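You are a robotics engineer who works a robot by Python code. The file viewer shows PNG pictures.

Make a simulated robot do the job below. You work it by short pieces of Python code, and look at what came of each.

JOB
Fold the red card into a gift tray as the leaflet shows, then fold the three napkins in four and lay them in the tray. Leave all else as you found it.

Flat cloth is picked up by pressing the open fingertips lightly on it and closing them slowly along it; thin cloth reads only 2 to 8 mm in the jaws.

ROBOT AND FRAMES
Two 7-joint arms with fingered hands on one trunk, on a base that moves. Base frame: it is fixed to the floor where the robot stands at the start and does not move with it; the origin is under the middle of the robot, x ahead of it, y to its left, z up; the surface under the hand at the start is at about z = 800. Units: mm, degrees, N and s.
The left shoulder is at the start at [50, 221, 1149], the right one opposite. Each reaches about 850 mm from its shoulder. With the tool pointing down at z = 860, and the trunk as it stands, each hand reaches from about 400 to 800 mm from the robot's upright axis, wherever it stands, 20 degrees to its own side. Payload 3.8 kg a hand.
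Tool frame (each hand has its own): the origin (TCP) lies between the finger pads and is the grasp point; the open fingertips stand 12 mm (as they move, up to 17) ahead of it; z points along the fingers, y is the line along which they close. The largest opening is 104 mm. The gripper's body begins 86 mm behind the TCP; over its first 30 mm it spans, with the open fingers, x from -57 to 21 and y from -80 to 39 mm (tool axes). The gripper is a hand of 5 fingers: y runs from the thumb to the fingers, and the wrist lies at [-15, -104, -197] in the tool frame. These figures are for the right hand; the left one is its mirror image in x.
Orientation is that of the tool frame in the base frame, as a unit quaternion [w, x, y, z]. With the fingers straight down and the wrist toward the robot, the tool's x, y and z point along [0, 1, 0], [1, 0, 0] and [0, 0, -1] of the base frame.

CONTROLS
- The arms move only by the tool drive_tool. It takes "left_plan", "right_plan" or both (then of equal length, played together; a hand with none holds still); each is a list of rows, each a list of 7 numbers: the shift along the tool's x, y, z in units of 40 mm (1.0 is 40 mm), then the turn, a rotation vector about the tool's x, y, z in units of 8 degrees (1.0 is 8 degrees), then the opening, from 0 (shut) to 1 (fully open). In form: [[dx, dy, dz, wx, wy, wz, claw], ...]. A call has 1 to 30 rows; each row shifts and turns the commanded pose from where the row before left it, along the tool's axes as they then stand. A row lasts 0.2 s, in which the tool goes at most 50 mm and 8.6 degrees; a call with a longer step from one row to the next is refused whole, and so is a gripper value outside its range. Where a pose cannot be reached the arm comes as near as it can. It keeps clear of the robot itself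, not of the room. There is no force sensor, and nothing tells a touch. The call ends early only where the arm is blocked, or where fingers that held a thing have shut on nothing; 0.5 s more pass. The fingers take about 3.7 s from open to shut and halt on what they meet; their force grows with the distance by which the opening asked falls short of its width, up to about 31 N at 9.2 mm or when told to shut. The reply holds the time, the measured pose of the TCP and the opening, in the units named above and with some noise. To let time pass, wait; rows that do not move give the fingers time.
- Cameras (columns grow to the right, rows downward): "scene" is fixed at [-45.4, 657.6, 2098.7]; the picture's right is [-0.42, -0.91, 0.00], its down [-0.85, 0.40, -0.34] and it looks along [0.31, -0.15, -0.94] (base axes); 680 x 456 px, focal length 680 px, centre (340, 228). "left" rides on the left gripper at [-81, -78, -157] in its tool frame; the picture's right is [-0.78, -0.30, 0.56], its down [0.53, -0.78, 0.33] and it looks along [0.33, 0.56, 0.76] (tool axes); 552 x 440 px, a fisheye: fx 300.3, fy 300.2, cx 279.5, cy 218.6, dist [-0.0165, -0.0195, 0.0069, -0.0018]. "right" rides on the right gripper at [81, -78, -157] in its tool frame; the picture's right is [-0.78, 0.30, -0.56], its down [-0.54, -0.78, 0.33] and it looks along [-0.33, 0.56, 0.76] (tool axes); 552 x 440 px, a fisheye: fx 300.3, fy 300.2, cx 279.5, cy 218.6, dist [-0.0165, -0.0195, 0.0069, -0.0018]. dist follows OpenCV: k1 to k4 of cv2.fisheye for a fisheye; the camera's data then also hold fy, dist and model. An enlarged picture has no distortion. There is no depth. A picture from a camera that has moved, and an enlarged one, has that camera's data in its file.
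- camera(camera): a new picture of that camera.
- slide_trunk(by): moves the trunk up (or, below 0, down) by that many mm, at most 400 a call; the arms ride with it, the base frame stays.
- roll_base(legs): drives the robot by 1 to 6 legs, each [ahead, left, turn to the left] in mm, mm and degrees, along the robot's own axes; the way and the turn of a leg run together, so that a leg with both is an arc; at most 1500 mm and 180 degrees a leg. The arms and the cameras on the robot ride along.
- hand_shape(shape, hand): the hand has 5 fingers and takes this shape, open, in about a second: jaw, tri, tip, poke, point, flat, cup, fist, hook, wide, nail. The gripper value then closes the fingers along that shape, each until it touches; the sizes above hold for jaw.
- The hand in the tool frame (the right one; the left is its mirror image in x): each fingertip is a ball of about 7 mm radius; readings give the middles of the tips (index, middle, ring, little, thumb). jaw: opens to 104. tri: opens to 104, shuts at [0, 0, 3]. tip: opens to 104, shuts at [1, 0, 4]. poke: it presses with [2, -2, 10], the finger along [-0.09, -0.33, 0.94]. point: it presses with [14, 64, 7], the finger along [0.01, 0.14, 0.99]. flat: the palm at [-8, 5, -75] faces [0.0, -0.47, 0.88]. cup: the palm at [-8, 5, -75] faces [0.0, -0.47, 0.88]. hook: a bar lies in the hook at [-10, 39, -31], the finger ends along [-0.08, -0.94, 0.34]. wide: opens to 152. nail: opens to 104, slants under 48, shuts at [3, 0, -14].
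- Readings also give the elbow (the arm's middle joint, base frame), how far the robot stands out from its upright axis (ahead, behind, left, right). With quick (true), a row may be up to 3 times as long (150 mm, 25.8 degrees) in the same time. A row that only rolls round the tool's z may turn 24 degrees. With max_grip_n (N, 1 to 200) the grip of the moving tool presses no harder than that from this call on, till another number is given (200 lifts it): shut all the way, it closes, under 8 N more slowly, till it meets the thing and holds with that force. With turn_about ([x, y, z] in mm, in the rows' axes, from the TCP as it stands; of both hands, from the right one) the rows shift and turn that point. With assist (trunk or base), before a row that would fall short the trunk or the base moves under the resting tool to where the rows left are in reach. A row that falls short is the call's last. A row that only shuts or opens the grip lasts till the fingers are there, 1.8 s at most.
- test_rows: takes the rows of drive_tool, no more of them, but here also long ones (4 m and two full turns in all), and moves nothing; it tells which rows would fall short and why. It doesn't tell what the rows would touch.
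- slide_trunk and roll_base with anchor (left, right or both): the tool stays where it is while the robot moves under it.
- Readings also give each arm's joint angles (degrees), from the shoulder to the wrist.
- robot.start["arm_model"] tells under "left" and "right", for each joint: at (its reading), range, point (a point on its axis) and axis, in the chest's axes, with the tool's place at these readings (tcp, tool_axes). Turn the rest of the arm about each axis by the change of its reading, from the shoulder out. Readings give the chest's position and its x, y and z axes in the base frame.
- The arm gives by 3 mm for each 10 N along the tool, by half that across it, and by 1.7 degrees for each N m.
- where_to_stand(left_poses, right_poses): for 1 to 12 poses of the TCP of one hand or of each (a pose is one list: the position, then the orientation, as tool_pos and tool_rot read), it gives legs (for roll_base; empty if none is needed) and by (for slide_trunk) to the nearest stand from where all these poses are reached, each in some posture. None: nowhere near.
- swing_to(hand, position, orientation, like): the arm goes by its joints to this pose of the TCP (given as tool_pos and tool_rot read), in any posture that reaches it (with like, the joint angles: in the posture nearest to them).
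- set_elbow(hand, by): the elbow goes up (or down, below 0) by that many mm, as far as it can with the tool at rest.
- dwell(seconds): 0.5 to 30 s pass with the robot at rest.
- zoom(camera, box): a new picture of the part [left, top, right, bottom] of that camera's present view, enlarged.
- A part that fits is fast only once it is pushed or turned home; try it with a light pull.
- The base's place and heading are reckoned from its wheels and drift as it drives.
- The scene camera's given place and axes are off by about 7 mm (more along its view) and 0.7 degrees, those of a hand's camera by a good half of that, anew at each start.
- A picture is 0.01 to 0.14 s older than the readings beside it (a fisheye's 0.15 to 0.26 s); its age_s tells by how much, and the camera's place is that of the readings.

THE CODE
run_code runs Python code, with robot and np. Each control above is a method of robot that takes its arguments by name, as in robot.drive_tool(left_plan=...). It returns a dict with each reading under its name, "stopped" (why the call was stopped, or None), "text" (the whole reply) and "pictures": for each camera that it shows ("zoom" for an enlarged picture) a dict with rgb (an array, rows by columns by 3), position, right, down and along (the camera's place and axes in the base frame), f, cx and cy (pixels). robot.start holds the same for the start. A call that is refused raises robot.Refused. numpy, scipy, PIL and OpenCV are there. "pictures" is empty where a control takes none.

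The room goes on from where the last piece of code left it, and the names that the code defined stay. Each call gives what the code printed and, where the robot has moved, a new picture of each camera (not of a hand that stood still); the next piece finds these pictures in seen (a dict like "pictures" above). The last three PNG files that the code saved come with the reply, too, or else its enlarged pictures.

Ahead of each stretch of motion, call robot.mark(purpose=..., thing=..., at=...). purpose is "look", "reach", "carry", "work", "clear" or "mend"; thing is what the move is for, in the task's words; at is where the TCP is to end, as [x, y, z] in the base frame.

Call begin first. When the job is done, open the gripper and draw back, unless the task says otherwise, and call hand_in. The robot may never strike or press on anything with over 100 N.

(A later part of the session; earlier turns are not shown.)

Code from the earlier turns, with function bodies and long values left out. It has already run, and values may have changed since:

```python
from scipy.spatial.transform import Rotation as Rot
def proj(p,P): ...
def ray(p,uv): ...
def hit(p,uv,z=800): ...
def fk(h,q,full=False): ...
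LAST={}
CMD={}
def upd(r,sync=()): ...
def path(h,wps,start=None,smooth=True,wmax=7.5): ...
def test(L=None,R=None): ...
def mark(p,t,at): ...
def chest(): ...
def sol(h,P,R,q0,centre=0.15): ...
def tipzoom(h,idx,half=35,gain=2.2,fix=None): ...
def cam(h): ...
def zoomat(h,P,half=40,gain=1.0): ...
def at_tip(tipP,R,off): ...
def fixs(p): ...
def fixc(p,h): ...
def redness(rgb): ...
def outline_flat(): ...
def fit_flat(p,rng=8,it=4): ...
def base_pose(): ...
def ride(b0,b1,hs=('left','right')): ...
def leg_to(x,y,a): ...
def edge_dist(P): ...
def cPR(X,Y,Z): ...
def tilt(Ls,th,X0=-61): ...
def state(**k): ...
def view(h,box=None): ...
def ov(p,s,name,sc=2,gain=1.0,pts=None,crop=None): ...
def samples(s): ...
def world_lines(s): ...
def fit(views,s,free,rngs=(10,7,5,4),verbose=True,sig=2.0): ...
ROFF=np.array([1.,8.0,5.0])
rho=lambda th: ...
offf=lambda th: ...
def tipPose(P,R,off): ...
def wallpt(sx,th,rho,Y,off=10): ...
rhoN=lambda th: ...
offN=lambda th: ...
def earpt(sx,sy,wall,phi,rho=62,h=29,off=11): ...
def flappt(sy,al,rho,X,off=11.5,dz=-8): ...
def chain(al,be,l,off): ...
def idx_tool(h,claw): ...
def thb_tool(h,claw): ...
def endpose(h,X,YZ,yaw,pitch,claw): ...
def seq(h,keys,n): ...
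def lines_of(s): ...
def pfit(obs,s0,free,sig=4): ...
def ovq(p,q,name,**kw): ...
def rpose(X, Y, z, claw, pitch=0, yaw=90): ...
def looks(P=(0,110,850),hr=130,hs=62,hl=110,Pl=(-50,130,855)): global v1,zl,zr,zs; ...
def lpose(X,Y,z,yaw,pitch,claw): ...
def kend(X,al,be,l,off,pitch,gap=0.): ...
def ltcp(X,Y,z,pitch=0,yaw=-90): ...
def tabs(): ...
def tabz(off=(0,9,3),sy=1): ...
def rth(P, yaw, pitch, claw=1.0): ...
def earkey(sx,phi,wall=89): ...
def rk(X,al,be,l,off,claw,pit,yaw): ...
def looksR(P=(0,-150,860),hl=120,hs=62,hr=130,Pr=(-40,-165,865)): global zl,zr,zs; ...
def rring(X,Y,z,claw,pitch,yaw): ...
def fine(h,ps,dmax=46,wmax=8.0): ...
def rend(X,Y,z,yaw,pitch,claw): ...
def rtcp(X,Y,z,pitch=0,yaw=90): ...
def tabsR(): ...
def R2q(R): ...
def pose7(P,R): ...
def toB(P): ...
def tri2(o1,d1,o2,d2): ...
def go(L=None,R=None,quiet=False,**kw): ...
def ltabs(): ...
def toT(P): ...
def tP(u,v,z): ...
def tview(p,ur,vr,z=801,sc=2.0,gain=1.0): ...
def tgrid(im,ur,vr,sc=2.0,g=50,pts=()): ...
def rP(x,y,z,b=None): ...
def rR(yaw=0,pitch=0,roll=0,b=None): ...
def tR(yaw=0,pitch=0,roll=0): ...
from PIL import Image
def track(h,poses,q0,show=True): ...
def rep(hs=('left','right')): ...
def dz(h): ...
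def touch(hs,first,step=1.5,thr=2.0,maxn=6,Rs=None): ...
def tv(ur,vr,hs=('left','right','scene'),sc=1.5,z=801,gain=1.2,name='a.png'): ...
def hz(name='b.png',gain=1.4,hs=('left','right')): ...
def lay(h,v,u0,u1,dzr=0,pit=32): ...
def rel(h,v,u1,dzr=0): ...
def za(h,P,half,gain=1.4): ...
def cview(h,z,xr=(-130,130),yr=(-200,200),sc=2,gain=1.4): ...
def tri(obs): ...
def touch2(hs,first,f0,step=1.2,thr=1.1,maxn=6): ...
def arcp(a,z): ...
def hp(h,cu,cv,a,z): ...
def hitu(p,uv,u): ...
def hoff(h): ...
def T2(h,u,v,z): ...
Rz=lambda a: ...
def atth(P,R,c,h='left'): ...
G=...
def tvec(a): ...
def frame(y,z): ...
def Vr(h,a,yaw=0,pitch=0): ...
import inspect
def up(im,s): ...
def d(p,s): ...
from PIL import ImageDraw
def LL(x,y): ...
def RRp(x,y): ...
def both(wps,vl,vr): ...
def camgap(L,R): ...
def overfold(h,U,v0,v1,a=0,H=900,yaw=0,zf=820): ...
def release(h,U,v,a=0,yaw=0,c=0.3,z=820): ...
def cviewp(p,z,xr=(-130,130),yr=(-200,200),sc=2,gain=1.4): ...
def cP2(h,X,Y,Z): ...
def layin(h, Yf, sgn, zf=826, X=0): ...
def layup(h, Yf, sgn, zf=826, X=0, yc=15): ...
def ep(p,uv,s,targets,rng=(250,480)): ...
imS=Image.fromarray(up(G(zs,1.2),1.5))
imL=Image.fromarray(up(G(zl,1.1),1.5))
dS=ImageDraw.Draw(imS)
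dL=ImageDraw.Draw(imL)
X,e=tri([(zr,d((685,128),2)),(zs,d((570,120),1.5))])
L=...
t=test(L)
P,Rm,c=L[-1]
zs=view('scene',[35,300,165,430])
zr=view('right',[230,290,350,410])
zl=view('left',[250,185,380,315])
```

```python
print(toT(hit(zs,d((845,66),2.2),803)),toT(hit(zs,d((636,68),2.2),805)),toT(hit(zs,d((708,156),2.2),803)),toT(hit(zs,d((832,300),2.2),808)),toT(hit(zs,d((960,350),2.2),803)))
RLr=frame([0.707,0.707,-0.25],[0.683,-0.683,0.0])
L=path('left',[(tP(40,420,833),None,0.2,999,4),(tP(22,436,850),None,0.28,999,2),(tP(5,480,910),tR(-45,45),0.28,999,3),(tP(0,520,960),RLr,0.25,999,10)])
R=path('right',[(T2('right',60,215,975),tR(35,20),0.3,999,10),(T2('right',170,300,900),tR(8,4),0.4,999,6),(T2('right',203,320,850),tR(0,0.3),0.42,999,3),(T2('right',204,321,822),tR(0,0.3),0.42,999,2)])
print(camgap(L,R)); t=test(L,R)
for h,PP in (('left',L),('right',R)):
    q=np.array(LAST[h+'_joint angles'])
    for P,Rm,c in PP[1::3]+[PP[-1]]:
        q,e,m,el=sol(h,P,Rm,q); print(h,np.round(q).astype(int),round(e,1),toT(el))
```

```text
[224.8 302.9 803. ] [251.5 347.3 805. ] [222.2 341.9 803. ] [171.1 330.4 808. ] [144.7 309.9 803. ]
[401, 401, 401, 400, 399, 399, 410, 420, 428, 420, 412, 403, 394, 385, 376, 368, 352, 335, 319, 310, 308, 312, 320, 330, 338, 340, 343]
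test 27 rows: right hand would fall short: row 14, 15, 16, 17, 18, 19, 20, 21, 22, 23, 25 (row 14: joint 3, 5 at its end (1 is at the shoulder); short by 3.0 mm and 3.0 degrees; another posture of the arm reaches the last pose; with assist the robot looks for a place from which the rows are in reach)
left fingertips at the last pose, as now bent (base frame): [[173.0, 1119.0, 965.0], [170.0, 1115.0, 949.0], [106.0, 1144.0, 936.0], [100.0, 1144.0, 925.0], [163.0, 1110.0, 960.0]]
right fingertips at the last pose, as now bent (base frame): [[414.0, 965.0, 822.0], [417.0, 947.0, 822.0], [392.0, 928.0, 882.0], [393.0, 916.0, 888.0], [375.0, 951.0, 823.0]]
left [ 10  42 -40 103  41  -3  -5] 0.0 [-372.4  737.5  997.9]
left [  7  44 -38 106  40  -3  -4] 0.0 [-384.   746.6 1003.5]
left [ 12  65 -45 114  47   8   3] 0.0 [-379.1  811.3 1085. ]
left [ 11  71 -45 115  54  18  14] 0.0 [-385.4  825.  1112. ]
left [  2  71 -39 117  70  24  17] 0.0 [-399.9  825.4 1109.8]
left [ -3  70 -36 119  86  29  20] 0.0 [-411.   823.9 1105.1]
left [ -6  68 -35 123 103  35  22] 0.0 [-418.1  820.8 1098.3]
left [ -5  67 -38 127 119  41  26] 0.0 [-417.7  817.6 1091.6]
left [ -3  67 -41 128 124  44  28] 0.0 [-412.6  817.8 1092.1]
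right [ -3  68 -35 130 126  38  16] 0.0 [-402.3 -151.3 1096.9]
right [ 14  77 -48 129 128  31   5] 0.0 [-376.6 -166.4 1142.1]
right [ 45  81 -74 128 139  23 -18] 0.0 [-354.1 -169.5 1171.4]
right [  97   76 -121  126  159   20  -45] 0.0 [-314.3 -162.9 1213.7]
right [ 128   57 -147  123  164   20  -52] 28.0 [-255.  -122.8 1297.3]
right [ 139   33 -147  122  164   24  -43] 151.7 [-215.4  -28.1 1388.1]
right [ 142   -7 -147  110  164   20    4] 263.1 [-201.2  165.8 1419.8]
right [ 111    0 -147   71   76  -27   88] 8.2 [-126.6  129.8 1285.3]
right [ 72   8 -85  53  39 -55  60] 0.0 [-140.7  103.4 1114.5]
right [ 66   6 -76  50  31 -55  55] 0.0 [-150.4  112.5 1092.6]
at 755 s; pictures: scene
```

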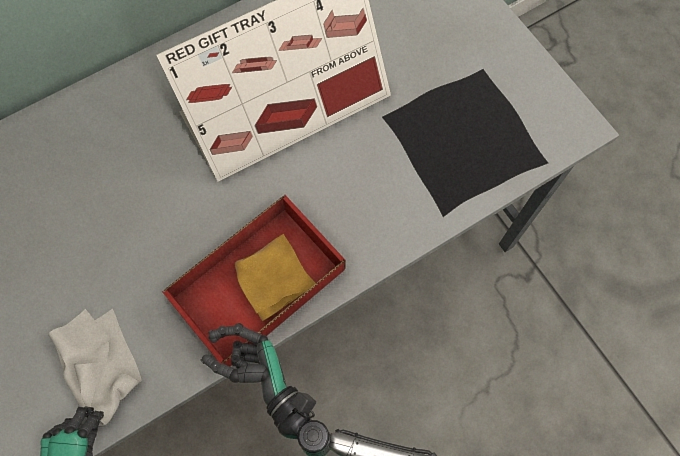

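```python
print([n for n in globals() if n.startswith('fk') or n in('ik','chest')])
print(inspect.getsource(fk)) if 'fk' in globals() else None
Pt=T2('right',170,300,945); Rtg=tR(8,5)
qt,e,m,el=sol('right',Pt,Rtg,np.array([55,20,-48,75,20,-70,45])); print(np.round(qt),e,toT(el))
q0=np.array(LAST['right_joint angles']); c,C=chest()
for t in np.linspace(0,1,9):
    o=fk('right',q0+(qt-q0)*t); P=c+C@o[0]; Rm=C@o[1]
    print(toT(P),'wrist',toT(P+Rm@np.array([-15,-104,-197])),'cam',toT(P+Rm@np.array([81,-78,-157])))
```

```text
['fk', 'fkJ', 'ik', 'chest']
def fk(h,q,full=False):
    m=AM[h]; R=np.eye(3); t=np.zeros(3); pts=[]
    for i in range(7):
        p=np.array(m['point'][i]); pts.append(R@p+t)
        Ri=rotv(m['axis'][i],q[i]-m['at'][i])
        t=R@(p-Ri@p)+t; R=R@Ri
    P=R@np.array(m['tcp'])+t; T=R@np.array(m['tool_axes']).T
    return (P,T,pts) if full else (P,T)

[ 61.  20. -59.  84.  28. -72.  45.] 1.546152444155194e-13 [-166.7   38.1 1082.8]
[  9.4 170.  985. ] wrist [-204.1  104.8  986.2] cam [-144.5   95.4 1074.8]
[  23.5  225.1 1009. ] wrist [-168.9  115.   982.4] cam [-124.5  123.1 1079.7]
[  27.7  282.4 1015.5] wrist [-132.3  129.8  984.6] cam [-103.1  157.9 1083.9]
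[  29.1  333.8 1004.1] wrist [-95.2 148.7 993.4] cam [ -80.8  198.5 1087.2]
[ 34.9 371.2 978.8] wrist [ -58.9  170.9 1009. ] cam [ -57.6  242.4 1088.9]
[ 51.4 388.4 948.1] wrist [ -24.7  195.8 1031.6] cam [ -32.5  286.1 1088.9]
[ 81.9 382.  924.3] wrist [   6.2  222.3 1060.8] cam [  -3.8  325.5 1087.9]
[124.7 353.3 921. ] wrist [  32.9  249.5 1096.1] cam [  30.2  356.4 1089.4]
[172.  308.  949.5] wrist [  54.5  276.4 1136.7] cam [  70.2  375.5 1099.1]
at 755 s; pictures: none, as the robot has not moved
```

```python
L=path('left',[(tP(41,420,833),None,0.2,999,4),(tP(22,436,852),tR(-38,36),0.28,999,2),(tP(15,490,915),tR(-35,24),0.28,999,3),(tP(20,560,970),tR(-30,15),0.25,999,3)])
t=test(L)
if 'every row' in t['text']:
    mark('clear','white napkin',L[-1][0])
    r=go(L,quiet=True); print(r['stopped']); rep(('left',))
    def R2q(Rm): x,y,z,w=Rot.from_matrix(Rm).as_quat(); return [w,x,y,z]
    mark('mend','white napkin, free corner',T2('right',204,321,812))
    r=robot.swing_to(hand='right',position=[float(x) for x in Pt],orientation=R2q(Rtg),like=[float(x) for x in qt]); upd(r,('left','right')); print(r['stopped']); rep(('right',))
    tv((-20,300),(240,500),hs=('right','scene'),sc=2.4,z=804,gain=1.1)
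```

```text
test 12 rows: every row is in reach
left fingertips at the last pose, as now bent (base frame): [[183.0, 1145.0, 969.0], [189.0, 1161.0, 969.0], [168.0, 1187.0, 1031.0], [171.0, 1199.0, 1036.0], [175.0, 1157.0, 968.0]]
None
left T [ 19.8 560.  969.9] meas-cmd [-0.2 -0.  -0.1] rot 0.3 grip 26.6 tips z [970.7, 971.3, 1021.6, 1028.2, 961.5] q [8, 67, -12, 125, 59, -45, 10]
None
right T [171.8 308.4 948.9] meas-cmd [0. 0. 0.] rot 0.0 grip 26.9 tips z [946.9, 946.8, 1004.1, 1010.0, 943.7] q [61, 20, -58, 84, 28, -72, 45]
at 761 s; pictures: scene, right, left, a.png
```

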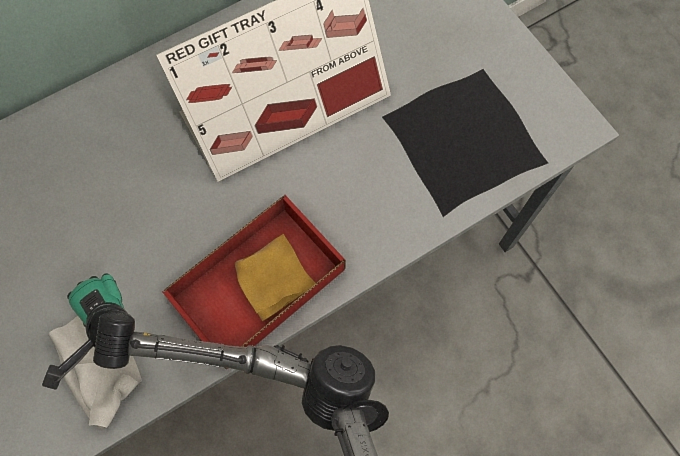

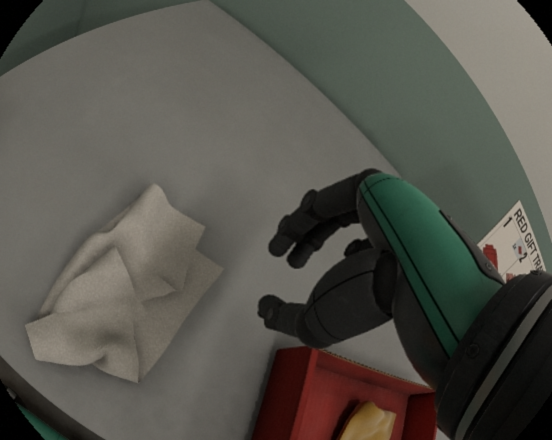

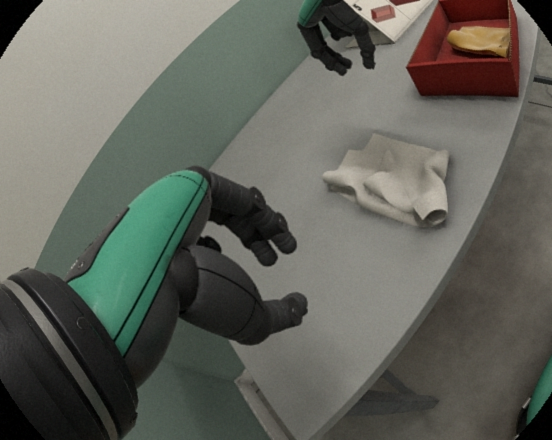

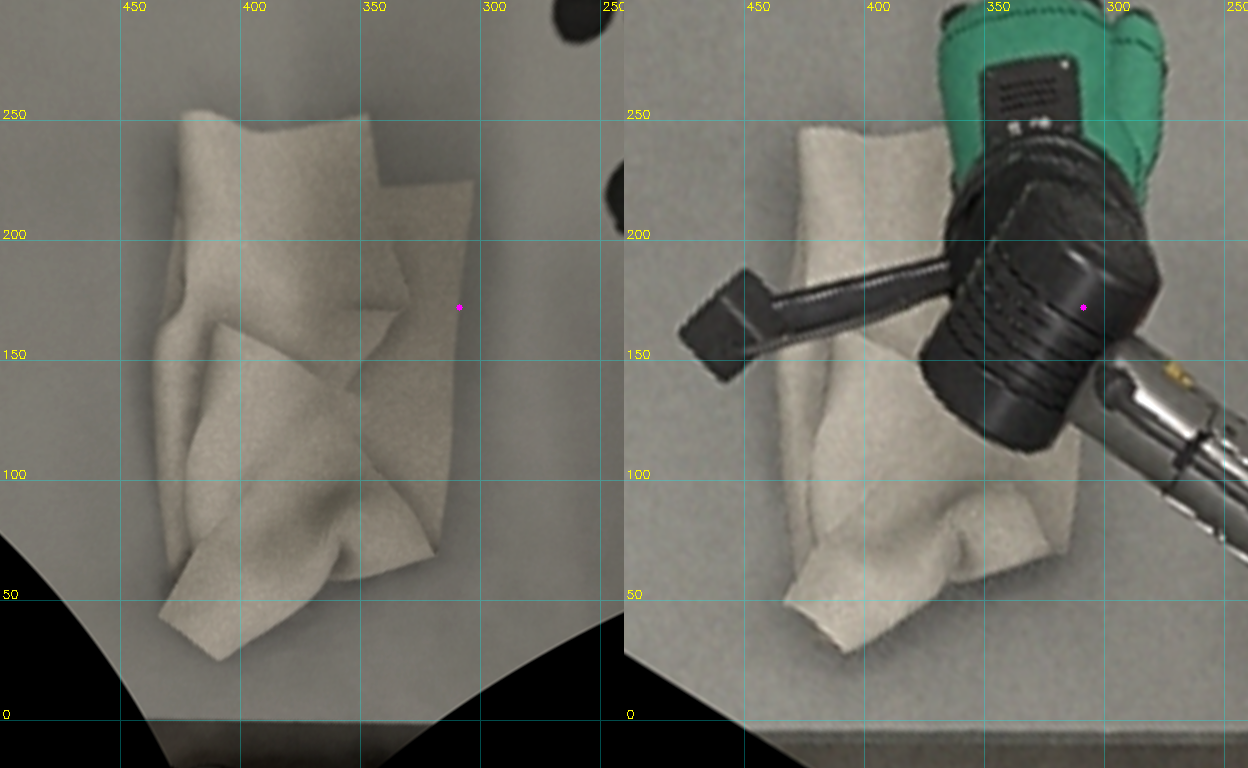

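```python
RP=tR(0,1.2)
R=path('right',[(T2('right',200,315,870),tR(2,2),0.38,999,3),(T2('right',206,317,825),RP,0.4,999,3),(T2('right',206,317,809.5),RP,0.4,999,4),(T2('right',206,317,809.5),RP,0.4,999,1),(T2('right',208,317,809.5),RP,0.2,999,7)])
r=go(None,R,quiet=True,max_grip_n=15); print(r['stopped']); rep(('right',))
zr=view('right',[200,200,340,340]); zl=view('left',[335,100,415,180])
Image.fromarray(np.hstack([up(G(zl,1.4),1.5),up(G(zr,1.7),1.5)])).save('a.png')
```

```text
None
right T [210.4 323.9 815.3] meas-cmd [ 0.6 -1.   1.3] rot 0.4 grip 20.6 tips z [812.5, 813.5, 872.7, 878.9, 812.5] q [59, 3, -61, 48, 20, -55, 48]
at 766 s; pictures: scene, right, a.png
```

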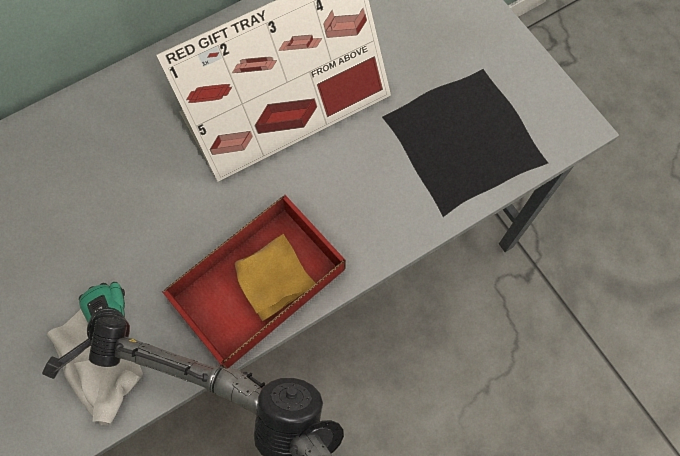

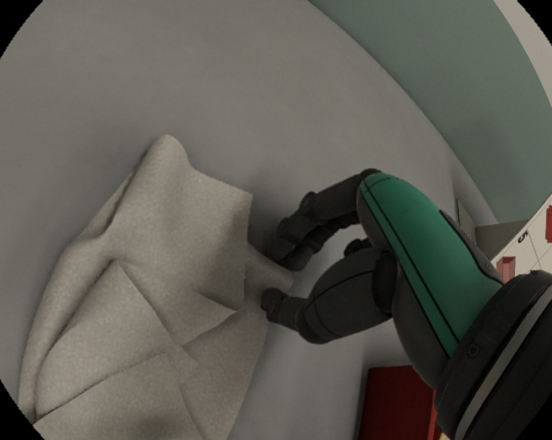

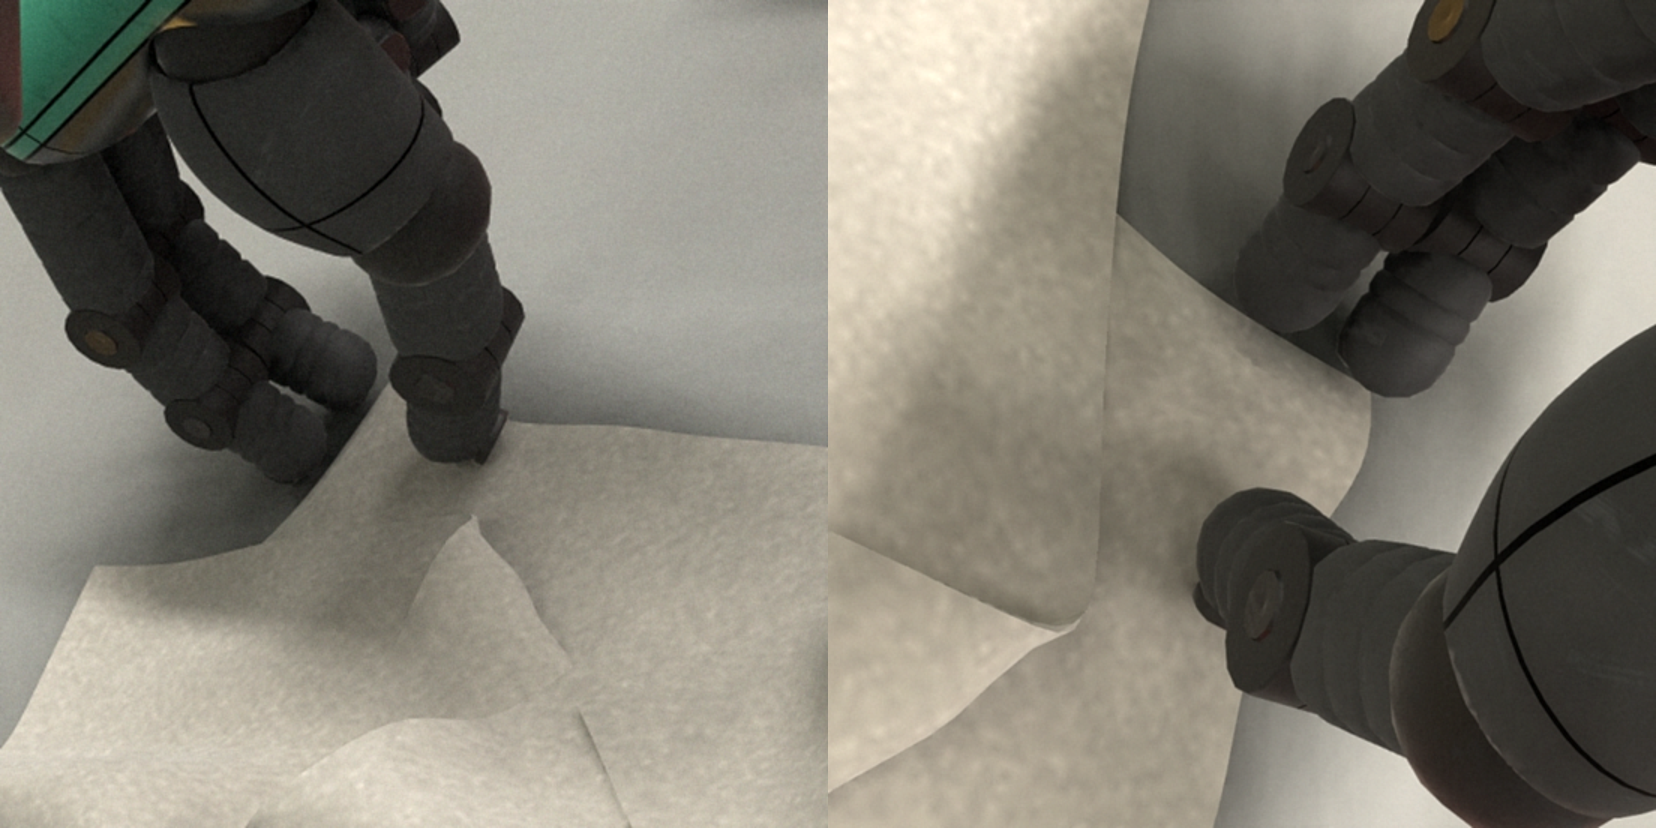

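```python
R=path('right',[(T2('right',209,317,809.5),RP,0.0,999,7),(T2('right',209,317,809.5),RP,0.0,999,2)])
r=go(None,R,quiet=True,max_grip_n=15); print(r['stopped']); rep(('right',))
R=path('right',[(T2('right',207,315,818),RP,0.0,999,2),(T2('right',200,300,850),RP,0.0,999,3)])
mark('mend','white napkin, open it out',T2('right',100,330,1190))
r=go(None,R,quiet=True); print(r['stopped']); rep(('right',))
zr=view('right',[150,170,350,370]); zl=view('left',[315,80,425,190])
Image.fromarray(np.hstack([up(G(zl,1.4),1.5),up(G(zr,1.7),1.5)])).save('a.png')
```

```text
None
right T [211.6 324.2 814.8] meas-cmd [ 0.7 -0.7  0.8] rot 0.4 grip 7.3 tips z [811.4, 811.6, 879.8, 885.5, 813.9] q [59, 3, -61, 47, 19, -55, 48]
None
right T [202.2 307.5 854.9] meas-cmd [ 0.3 -0.5  0.4] rot 0.4 grip 5.9 tips z [851.5, 852.2, 920.7, 925.6, 854.0] q [59, 10, -61, 61, 22, -63, 49]
at 770 s; pictures: scene, right, a.png
```

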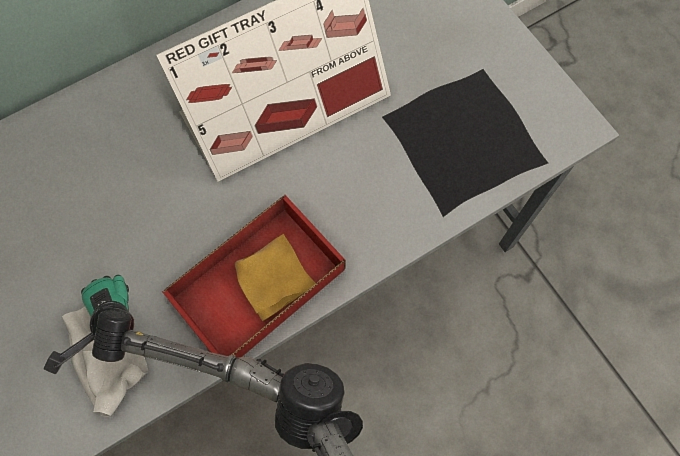

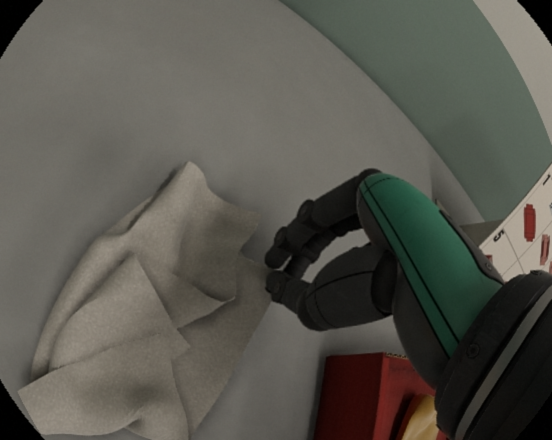

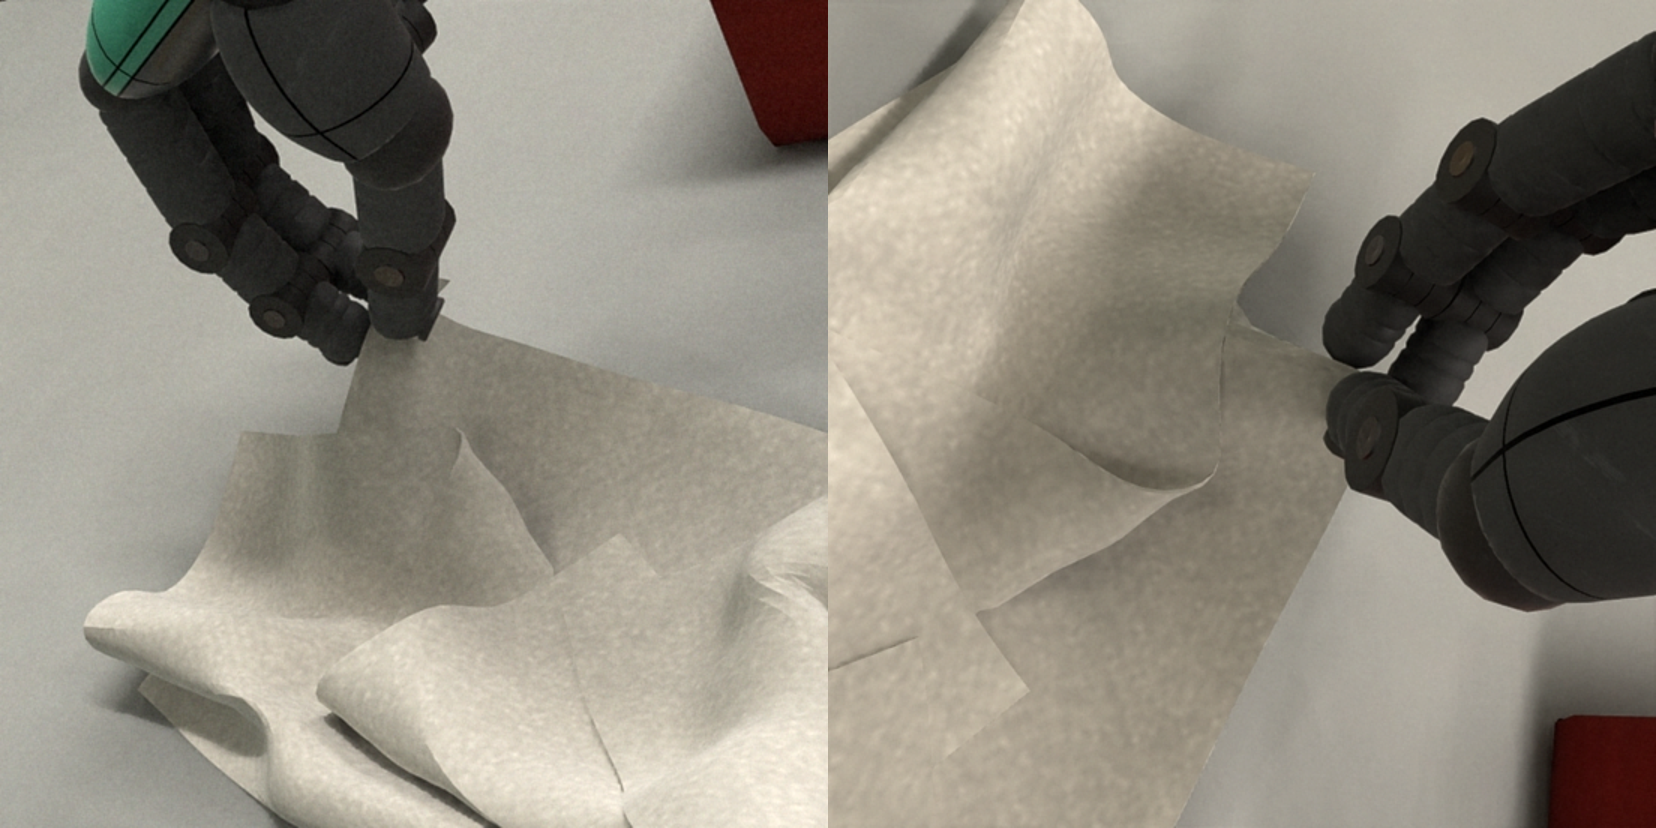

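```python
R=path('right',[(T2('right',175,315,930),tR(3,4),0,999,3),(T2('right',140,340,1040),tR(12,10),0,999,4),(T2('right',115,345,1140),tR(25,16),0,999,4),(T2('right',110,335,1200),tR(35,20),0,999,3)])
L=path('left',[(None,None,0.25,999,4),(tP(-10,530,965),frame([0.75,0.55,-0.1],[0.55,-0.75,-0.35]),0.25,999,10)])
print(camgap(L,R)); t=test(L,R)
for h,PP in (('left',L),('right',R)):
    q=np.array(LAST[h+'_joint angles'])
    for P,Rm,c in PP[1::3]+[PP[-1]]:
        q,e,m,el=sol(h,P,Rm,q); print(h,np.round(q).astype(int),round(e,1),toT(el))
```

```text
[288, 271, 256, 242, 229, 221, 220, 226, 237, 251, 268, 288, 311, 334, 338, 342, 346]
test 17 rows: every row is in reach
left fingertips at the last pose, as now bent (base frame): [[172.0, 1132.0, 970.0], [166.0, 1135.0, 953.0], [104.0, 1158.0, 962.0], [95.0, 1164.0, 954.0], [140.0, 1105.0, 966.0]]
right fingertips at the last pose, as now bent (base frame): [[303.0, 968.0, 1205.0], [313.0, 954.0, 1205.0], [298.0, 918.0, 1266.0], [304.0, 907.0, 1270.0], [296.0, 954.0, 1203.0]]
left [  9  69 -14 125  59 -44  11] 0.0 [-381.7  825.4 1113.2]
left [  6  70 -12 125  59 -40  18] 0.0 [-388.3  828.8 1119.7]
left [ -8  69  -3 126  54 -31  38] 0.0 [-412.3  828.3 1114.6]
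left [-17  56   4 129  47 -31  52] 0.0 [-449.4  799.  1062.3]
left [-21  36   8 132  40 -35  60] 0.0 [-491.4  729.9  999. ]
left [-25  19   7 135  31 -36  71] 0.0 [-526.7  652.8  968.8]
left [-25  19   7 135  31 -36  72] 0.0 [-526.6  653.9  969.2]
right [ 63  16 -65  73  26 -69  53] 0.0 [-158.5   63.1 1086.5]
right [ 71  21 -69  87  33 -74  55] 0.0 [-148.1   35.8 1124.4]
right [ 81  27 -72  97  42 -73  55] 0.0 [-143.1   10.4 1173. ]
right [ 89  32 -71 102  52 -69  47] 0.0 [-148.6  -12.8 1211.4]
right [ 93  36 -67 102  64 -63  34] 0.0 [-158.9  -32.8 1229.3]
right [ 93  36 -67 102  64 -63  34] 0.0 [-159.1  -33.2 1230.5]
at 770 s; pictures: scene
```

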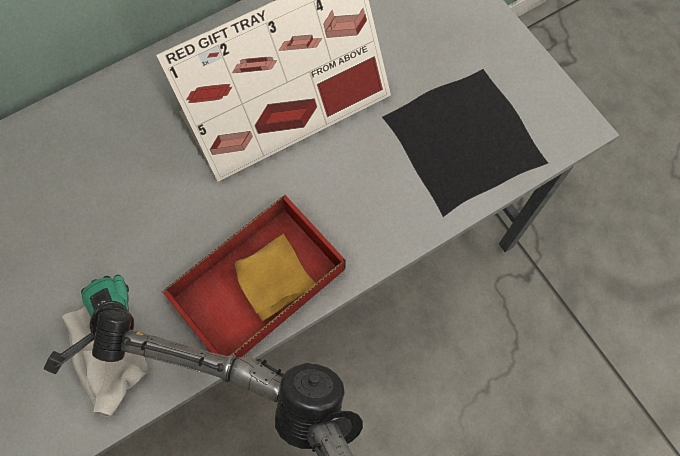

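```python
r=go(L,R,quiet=True); print(r['stopped']); rep()
robot.dwell(seconds=1.5)
pl=view('left'); pr=view('right'); zs=view('scene',[0,280,200,420])
Image.fromarray(np.hstack([up(G(pl,1.3),1.6),up(G(pr,1.3),1.6)])).save('a.png'); Image.fromarray(up(G(zs,1.2),1.5)).save('c.png')
```

```text
None
left T [-10.7 530.8 965. ] meas-cmd [-0.8  0.6  0. ] rot 0.3 grip 26.6 tips z [970.3, 953.6, 961.3, 954.1, 966.2] q [-25, 15, 9, 135, 34, -38, 66]
right T [ 111.7  343.5 1204.2] meas-cmd [-0.3  0.4 -0.3] rot 0.3 grip 5.9 tips z [1204.5, 1204.5, 1264.7, 1268.7, 1202.0] q [74, 25, -44, 102, 50, -78, 24]
at 775 s; pictures: scene, right, left, a.png, c.png
```

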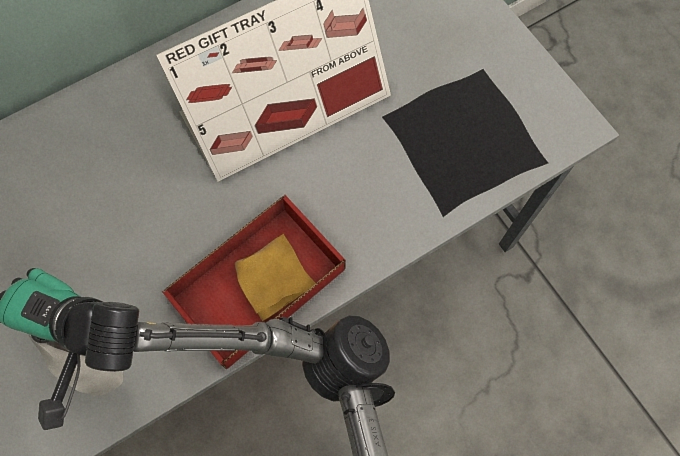

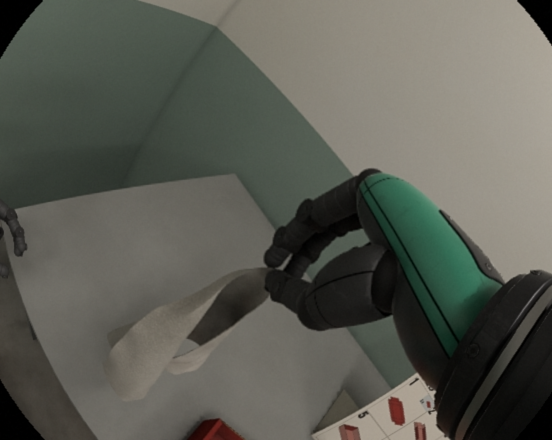

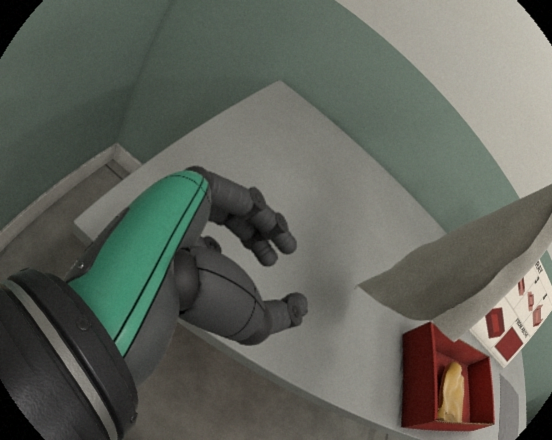

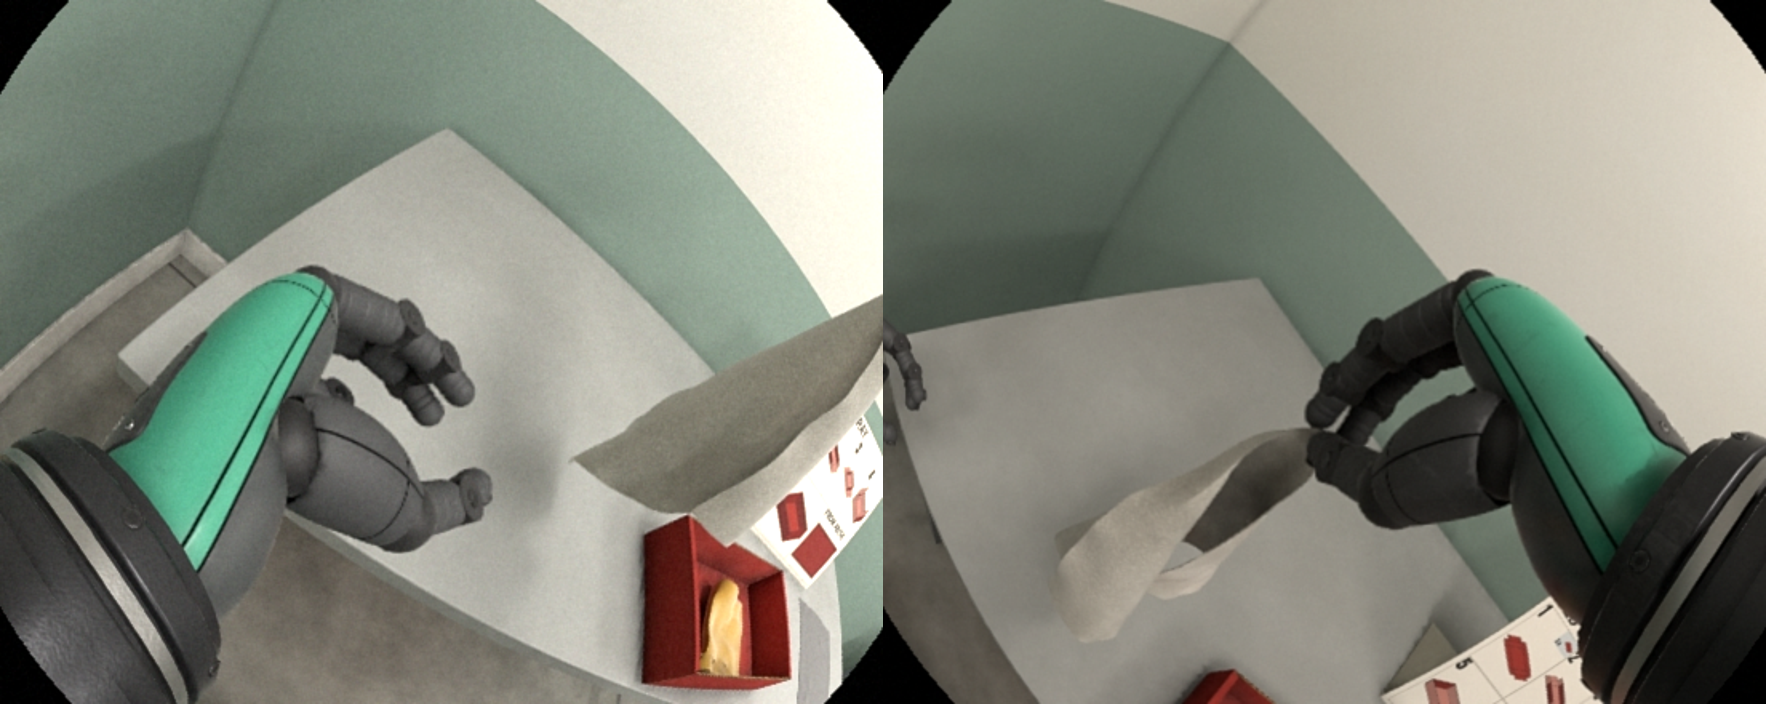

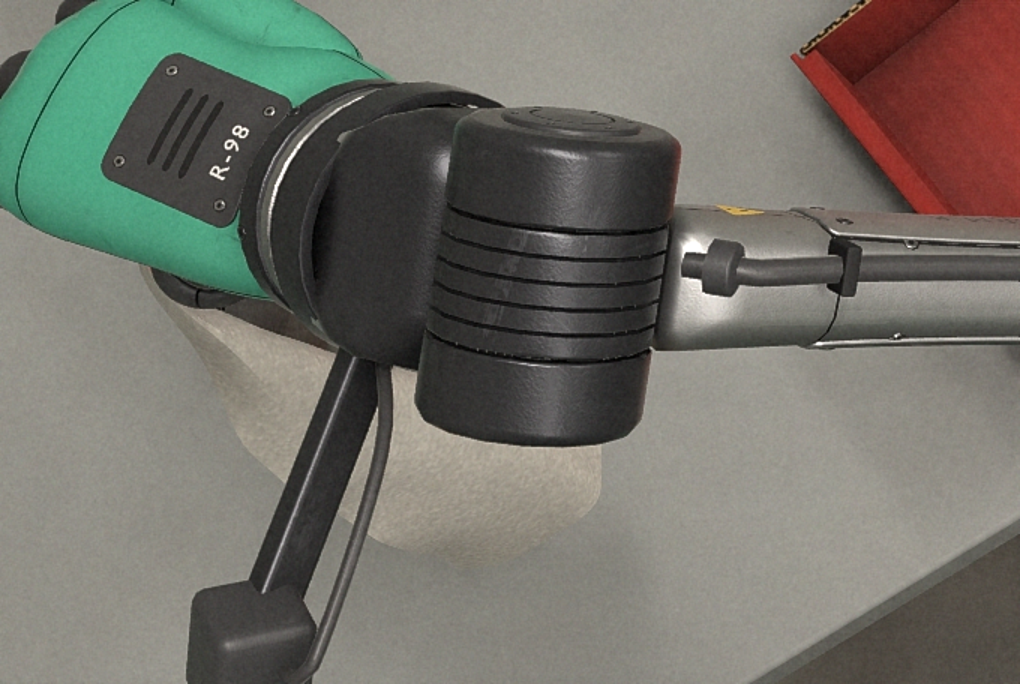

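```python
zl=view('left',[345,165,552,372]); zr=view('right',[90,250,280,420])
Image.fromarray(up(G(zl,1.45),2)).save('a.png'); Image.fromarray(up(G(zr,1.7),2)).save('b.png')
print(toT(zl['position']),toT(zr['position']))
```

```text
[-134.9  585.1 1103.3] [ -43.   332.8 1319.8]
at 777 s; pictures: a.png, b.png
```

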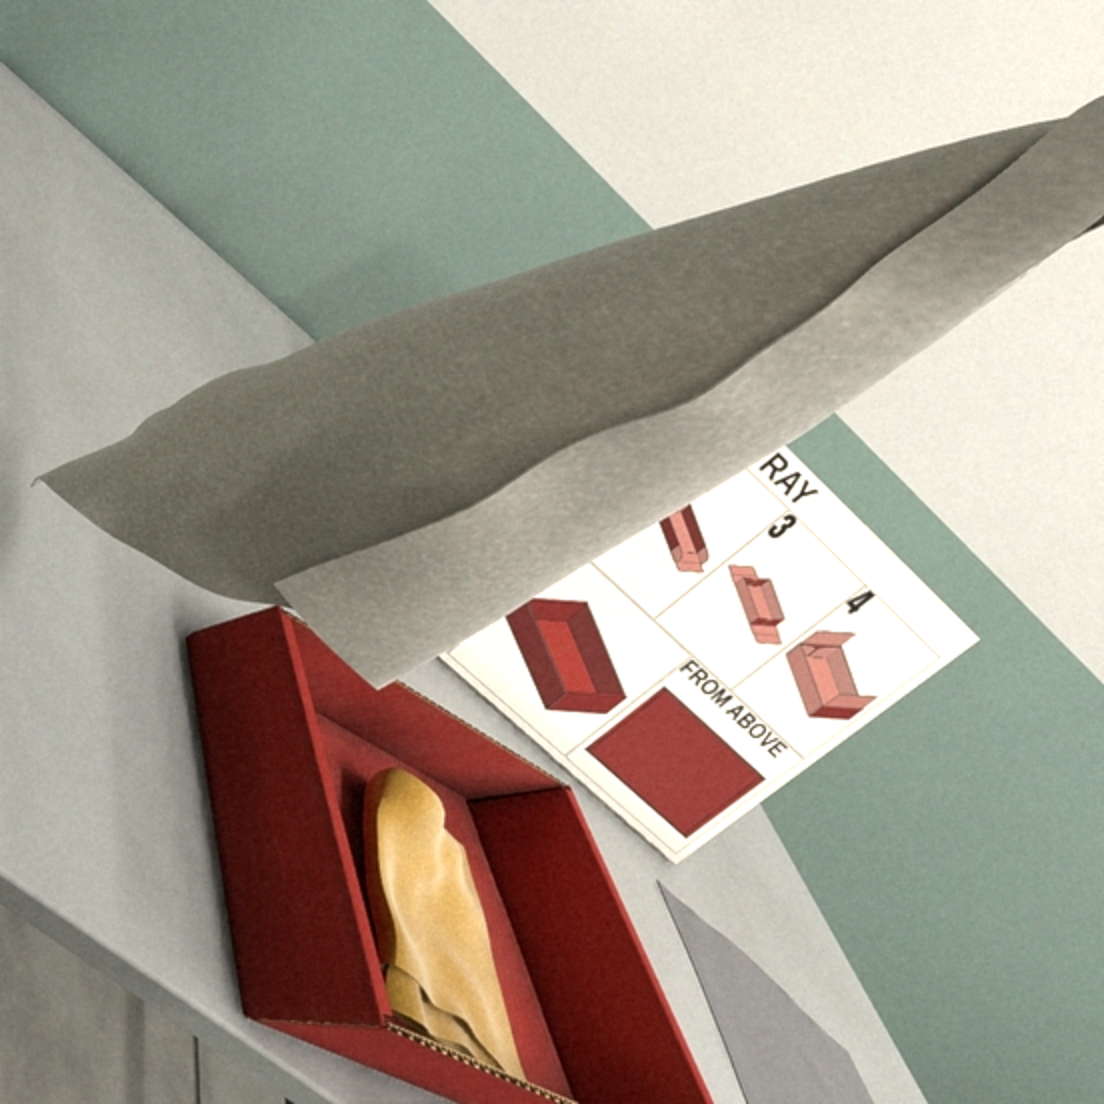

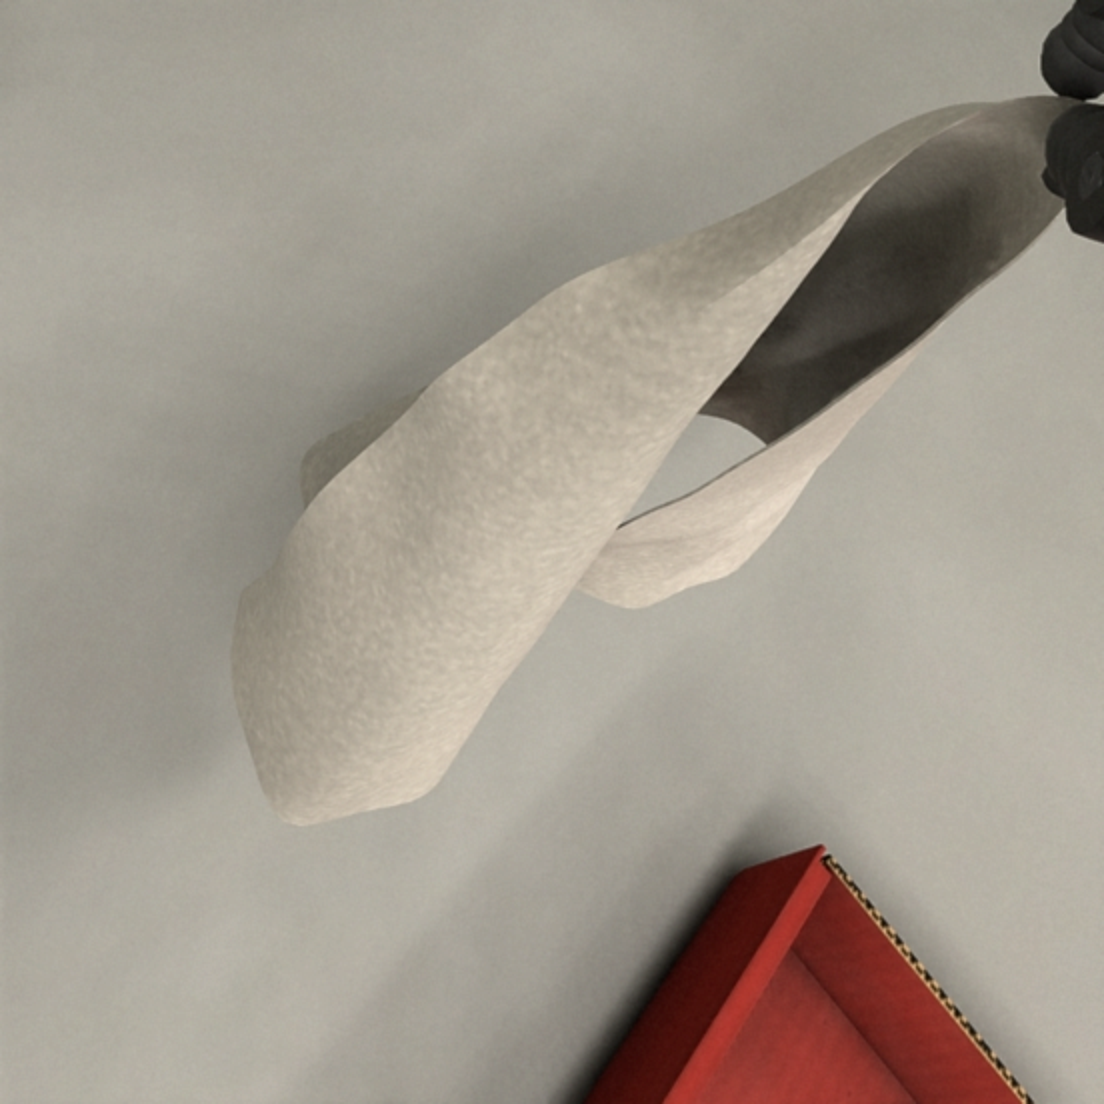

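```python
imR=Image.fromarray(up(G(zr,1.7),2)); dR=ImageDraw.Draw(imR)
for uv,c in [((273,586),'red'),((378,687),'blue'),((325,640),'cyan'),((380,542),'green'),((480,500),'magenta'),((35,482),'orange'),((240,600),'yellow'),((690,400),'black')]:
    Ps=ep(zl,uv,2,None,(250,480)); dR.line([tuple(x) for x in proj(zr,Ps)*2],fill=c)
imR.save('b.png')
X,e=tri([(zl,d((273,586),2)),(zr,d((243,590),2))]); print(toT(X),e, np.linalg.norm(X-CMD['right'][0]+ROFF))
```

```text
[ 47.7 369.8 970.7] [1.4, 1.4] 239.6178160922877
at 777 s; pictures: b.png
```

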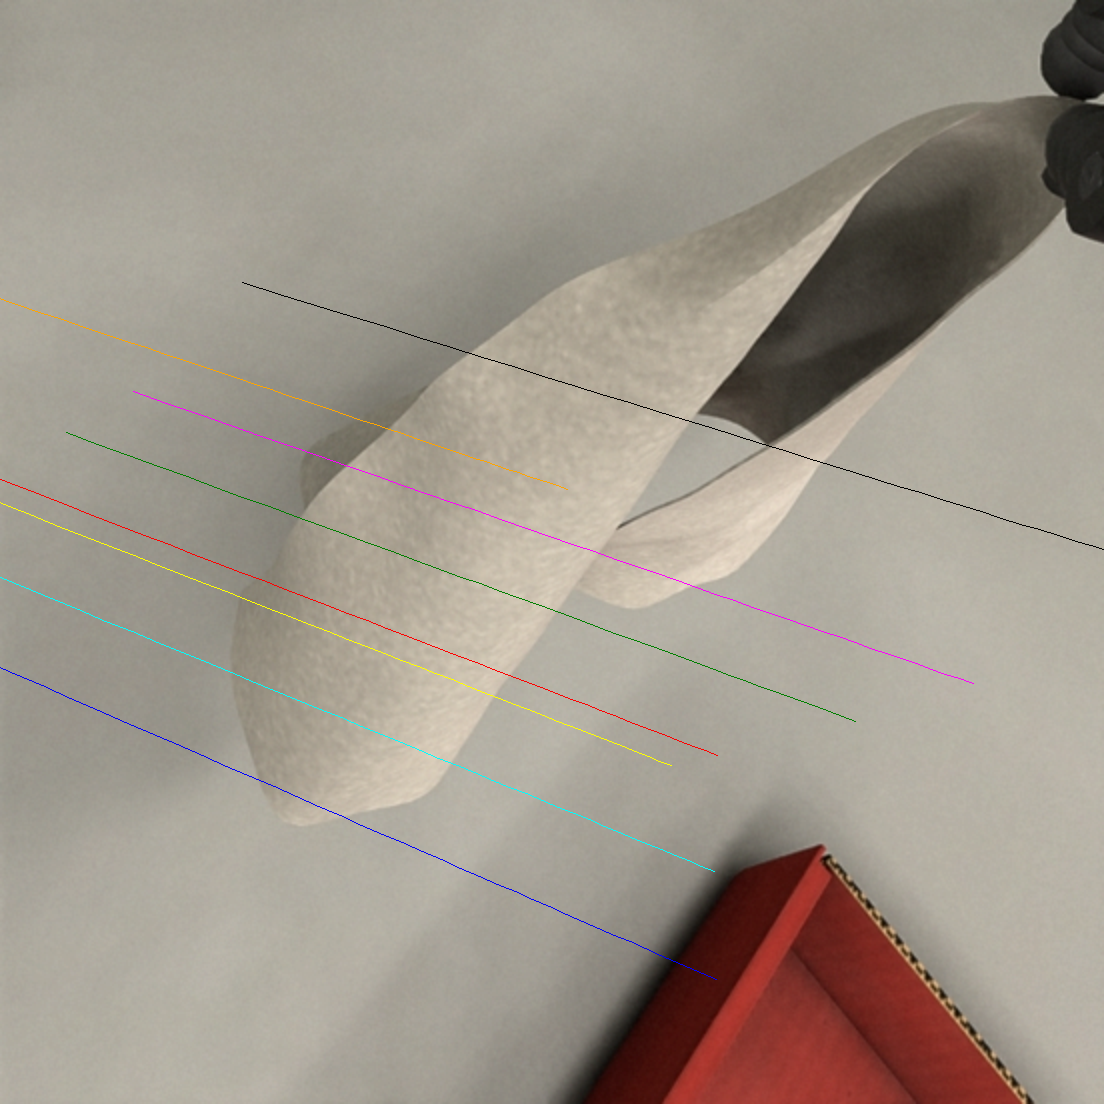

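```python
for l,rr in [((273,586),(250,580)),((325,640),(232,668)),((378,687),(272,790)),((380,542),(300,518)),((480,500),(347,465)),((690,400),(468,352))]:
    X,e=tri([(zl,d(l,2)),(zr,d(rr,2))]); print(l,toT(X),e)
# body: silhouette points seen by the right camera, to the left picture
imL=Image.fromarray(up(G(zl,1.45),2)); dL=ImageDraw.Draw(imL)
for uv,c in [((302,462),'red'),((320,435),'blue'),((305,500),'green'),((430,790),'cyan'),((300,824),'magenta'),((640,607),'orange'),((740,425),'black')]:
    Ps=ep(zr,uv,2,None,(300,500)); dL.line([tuple(x) for x in proj(zl,Ps)*2],fill=c)
    print(uv,[toT(hit(zr,d(uv,2),z)).tolist() for z in (900,940,975)])
imL.save('a.png')
```

```text
(273, 586) [ 48.6 370.3 970.9] [0.4, 0.4]
(325, 640) [ 37.5 355.1 975.9] [0.4, 0.4]
(378, 687) [ 35.3 329.6 975.5] [0.3, 0.3]
(380, 542) [  50.5  372.  1007.6] [0.0, 0.0]
(480, 500) [  52.4  372.9 1036.4] [0.1, 0.1]
(690, 400) [  59.9  373.1 1086.5] [0.0, 0.0]
(302, 462) [[89.1, 399.5, 900.0], [76.5, 393.1, 940.0], [65.5, 387.6, 975.0]]
(320, 435) [[96.0, 404.1, 900.0], [82.7, 397.3, 940.0], [71.1, 391.3, 975.0]]
(305, 500) [[85.6, 389.3, 900.0], [73.3, 383.9, 940.0], [62.6, 379.2, 975.0]]
(430, 790) [[80.5, 303.3, 900.0], [68.8, 306.1, 940.0], [58.5, 308.6, 975.0]]
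(300, 824) [[54.1, 317.6, 900.0], [44.8, 319.0, 940.0], [36.7, 320.3, 975.0]]
(640, 607) [[149.5, 305.4, 900.0], [131.1, 308.0, 940.0], [115.1, 310.3, 975.0]]
(740, 425) [[210.1, 333.4, 900.0], [186.0, 333.3, 940.0], [164.9, 333.3, 975.0]]
at 777 s; pictures: a.png
```

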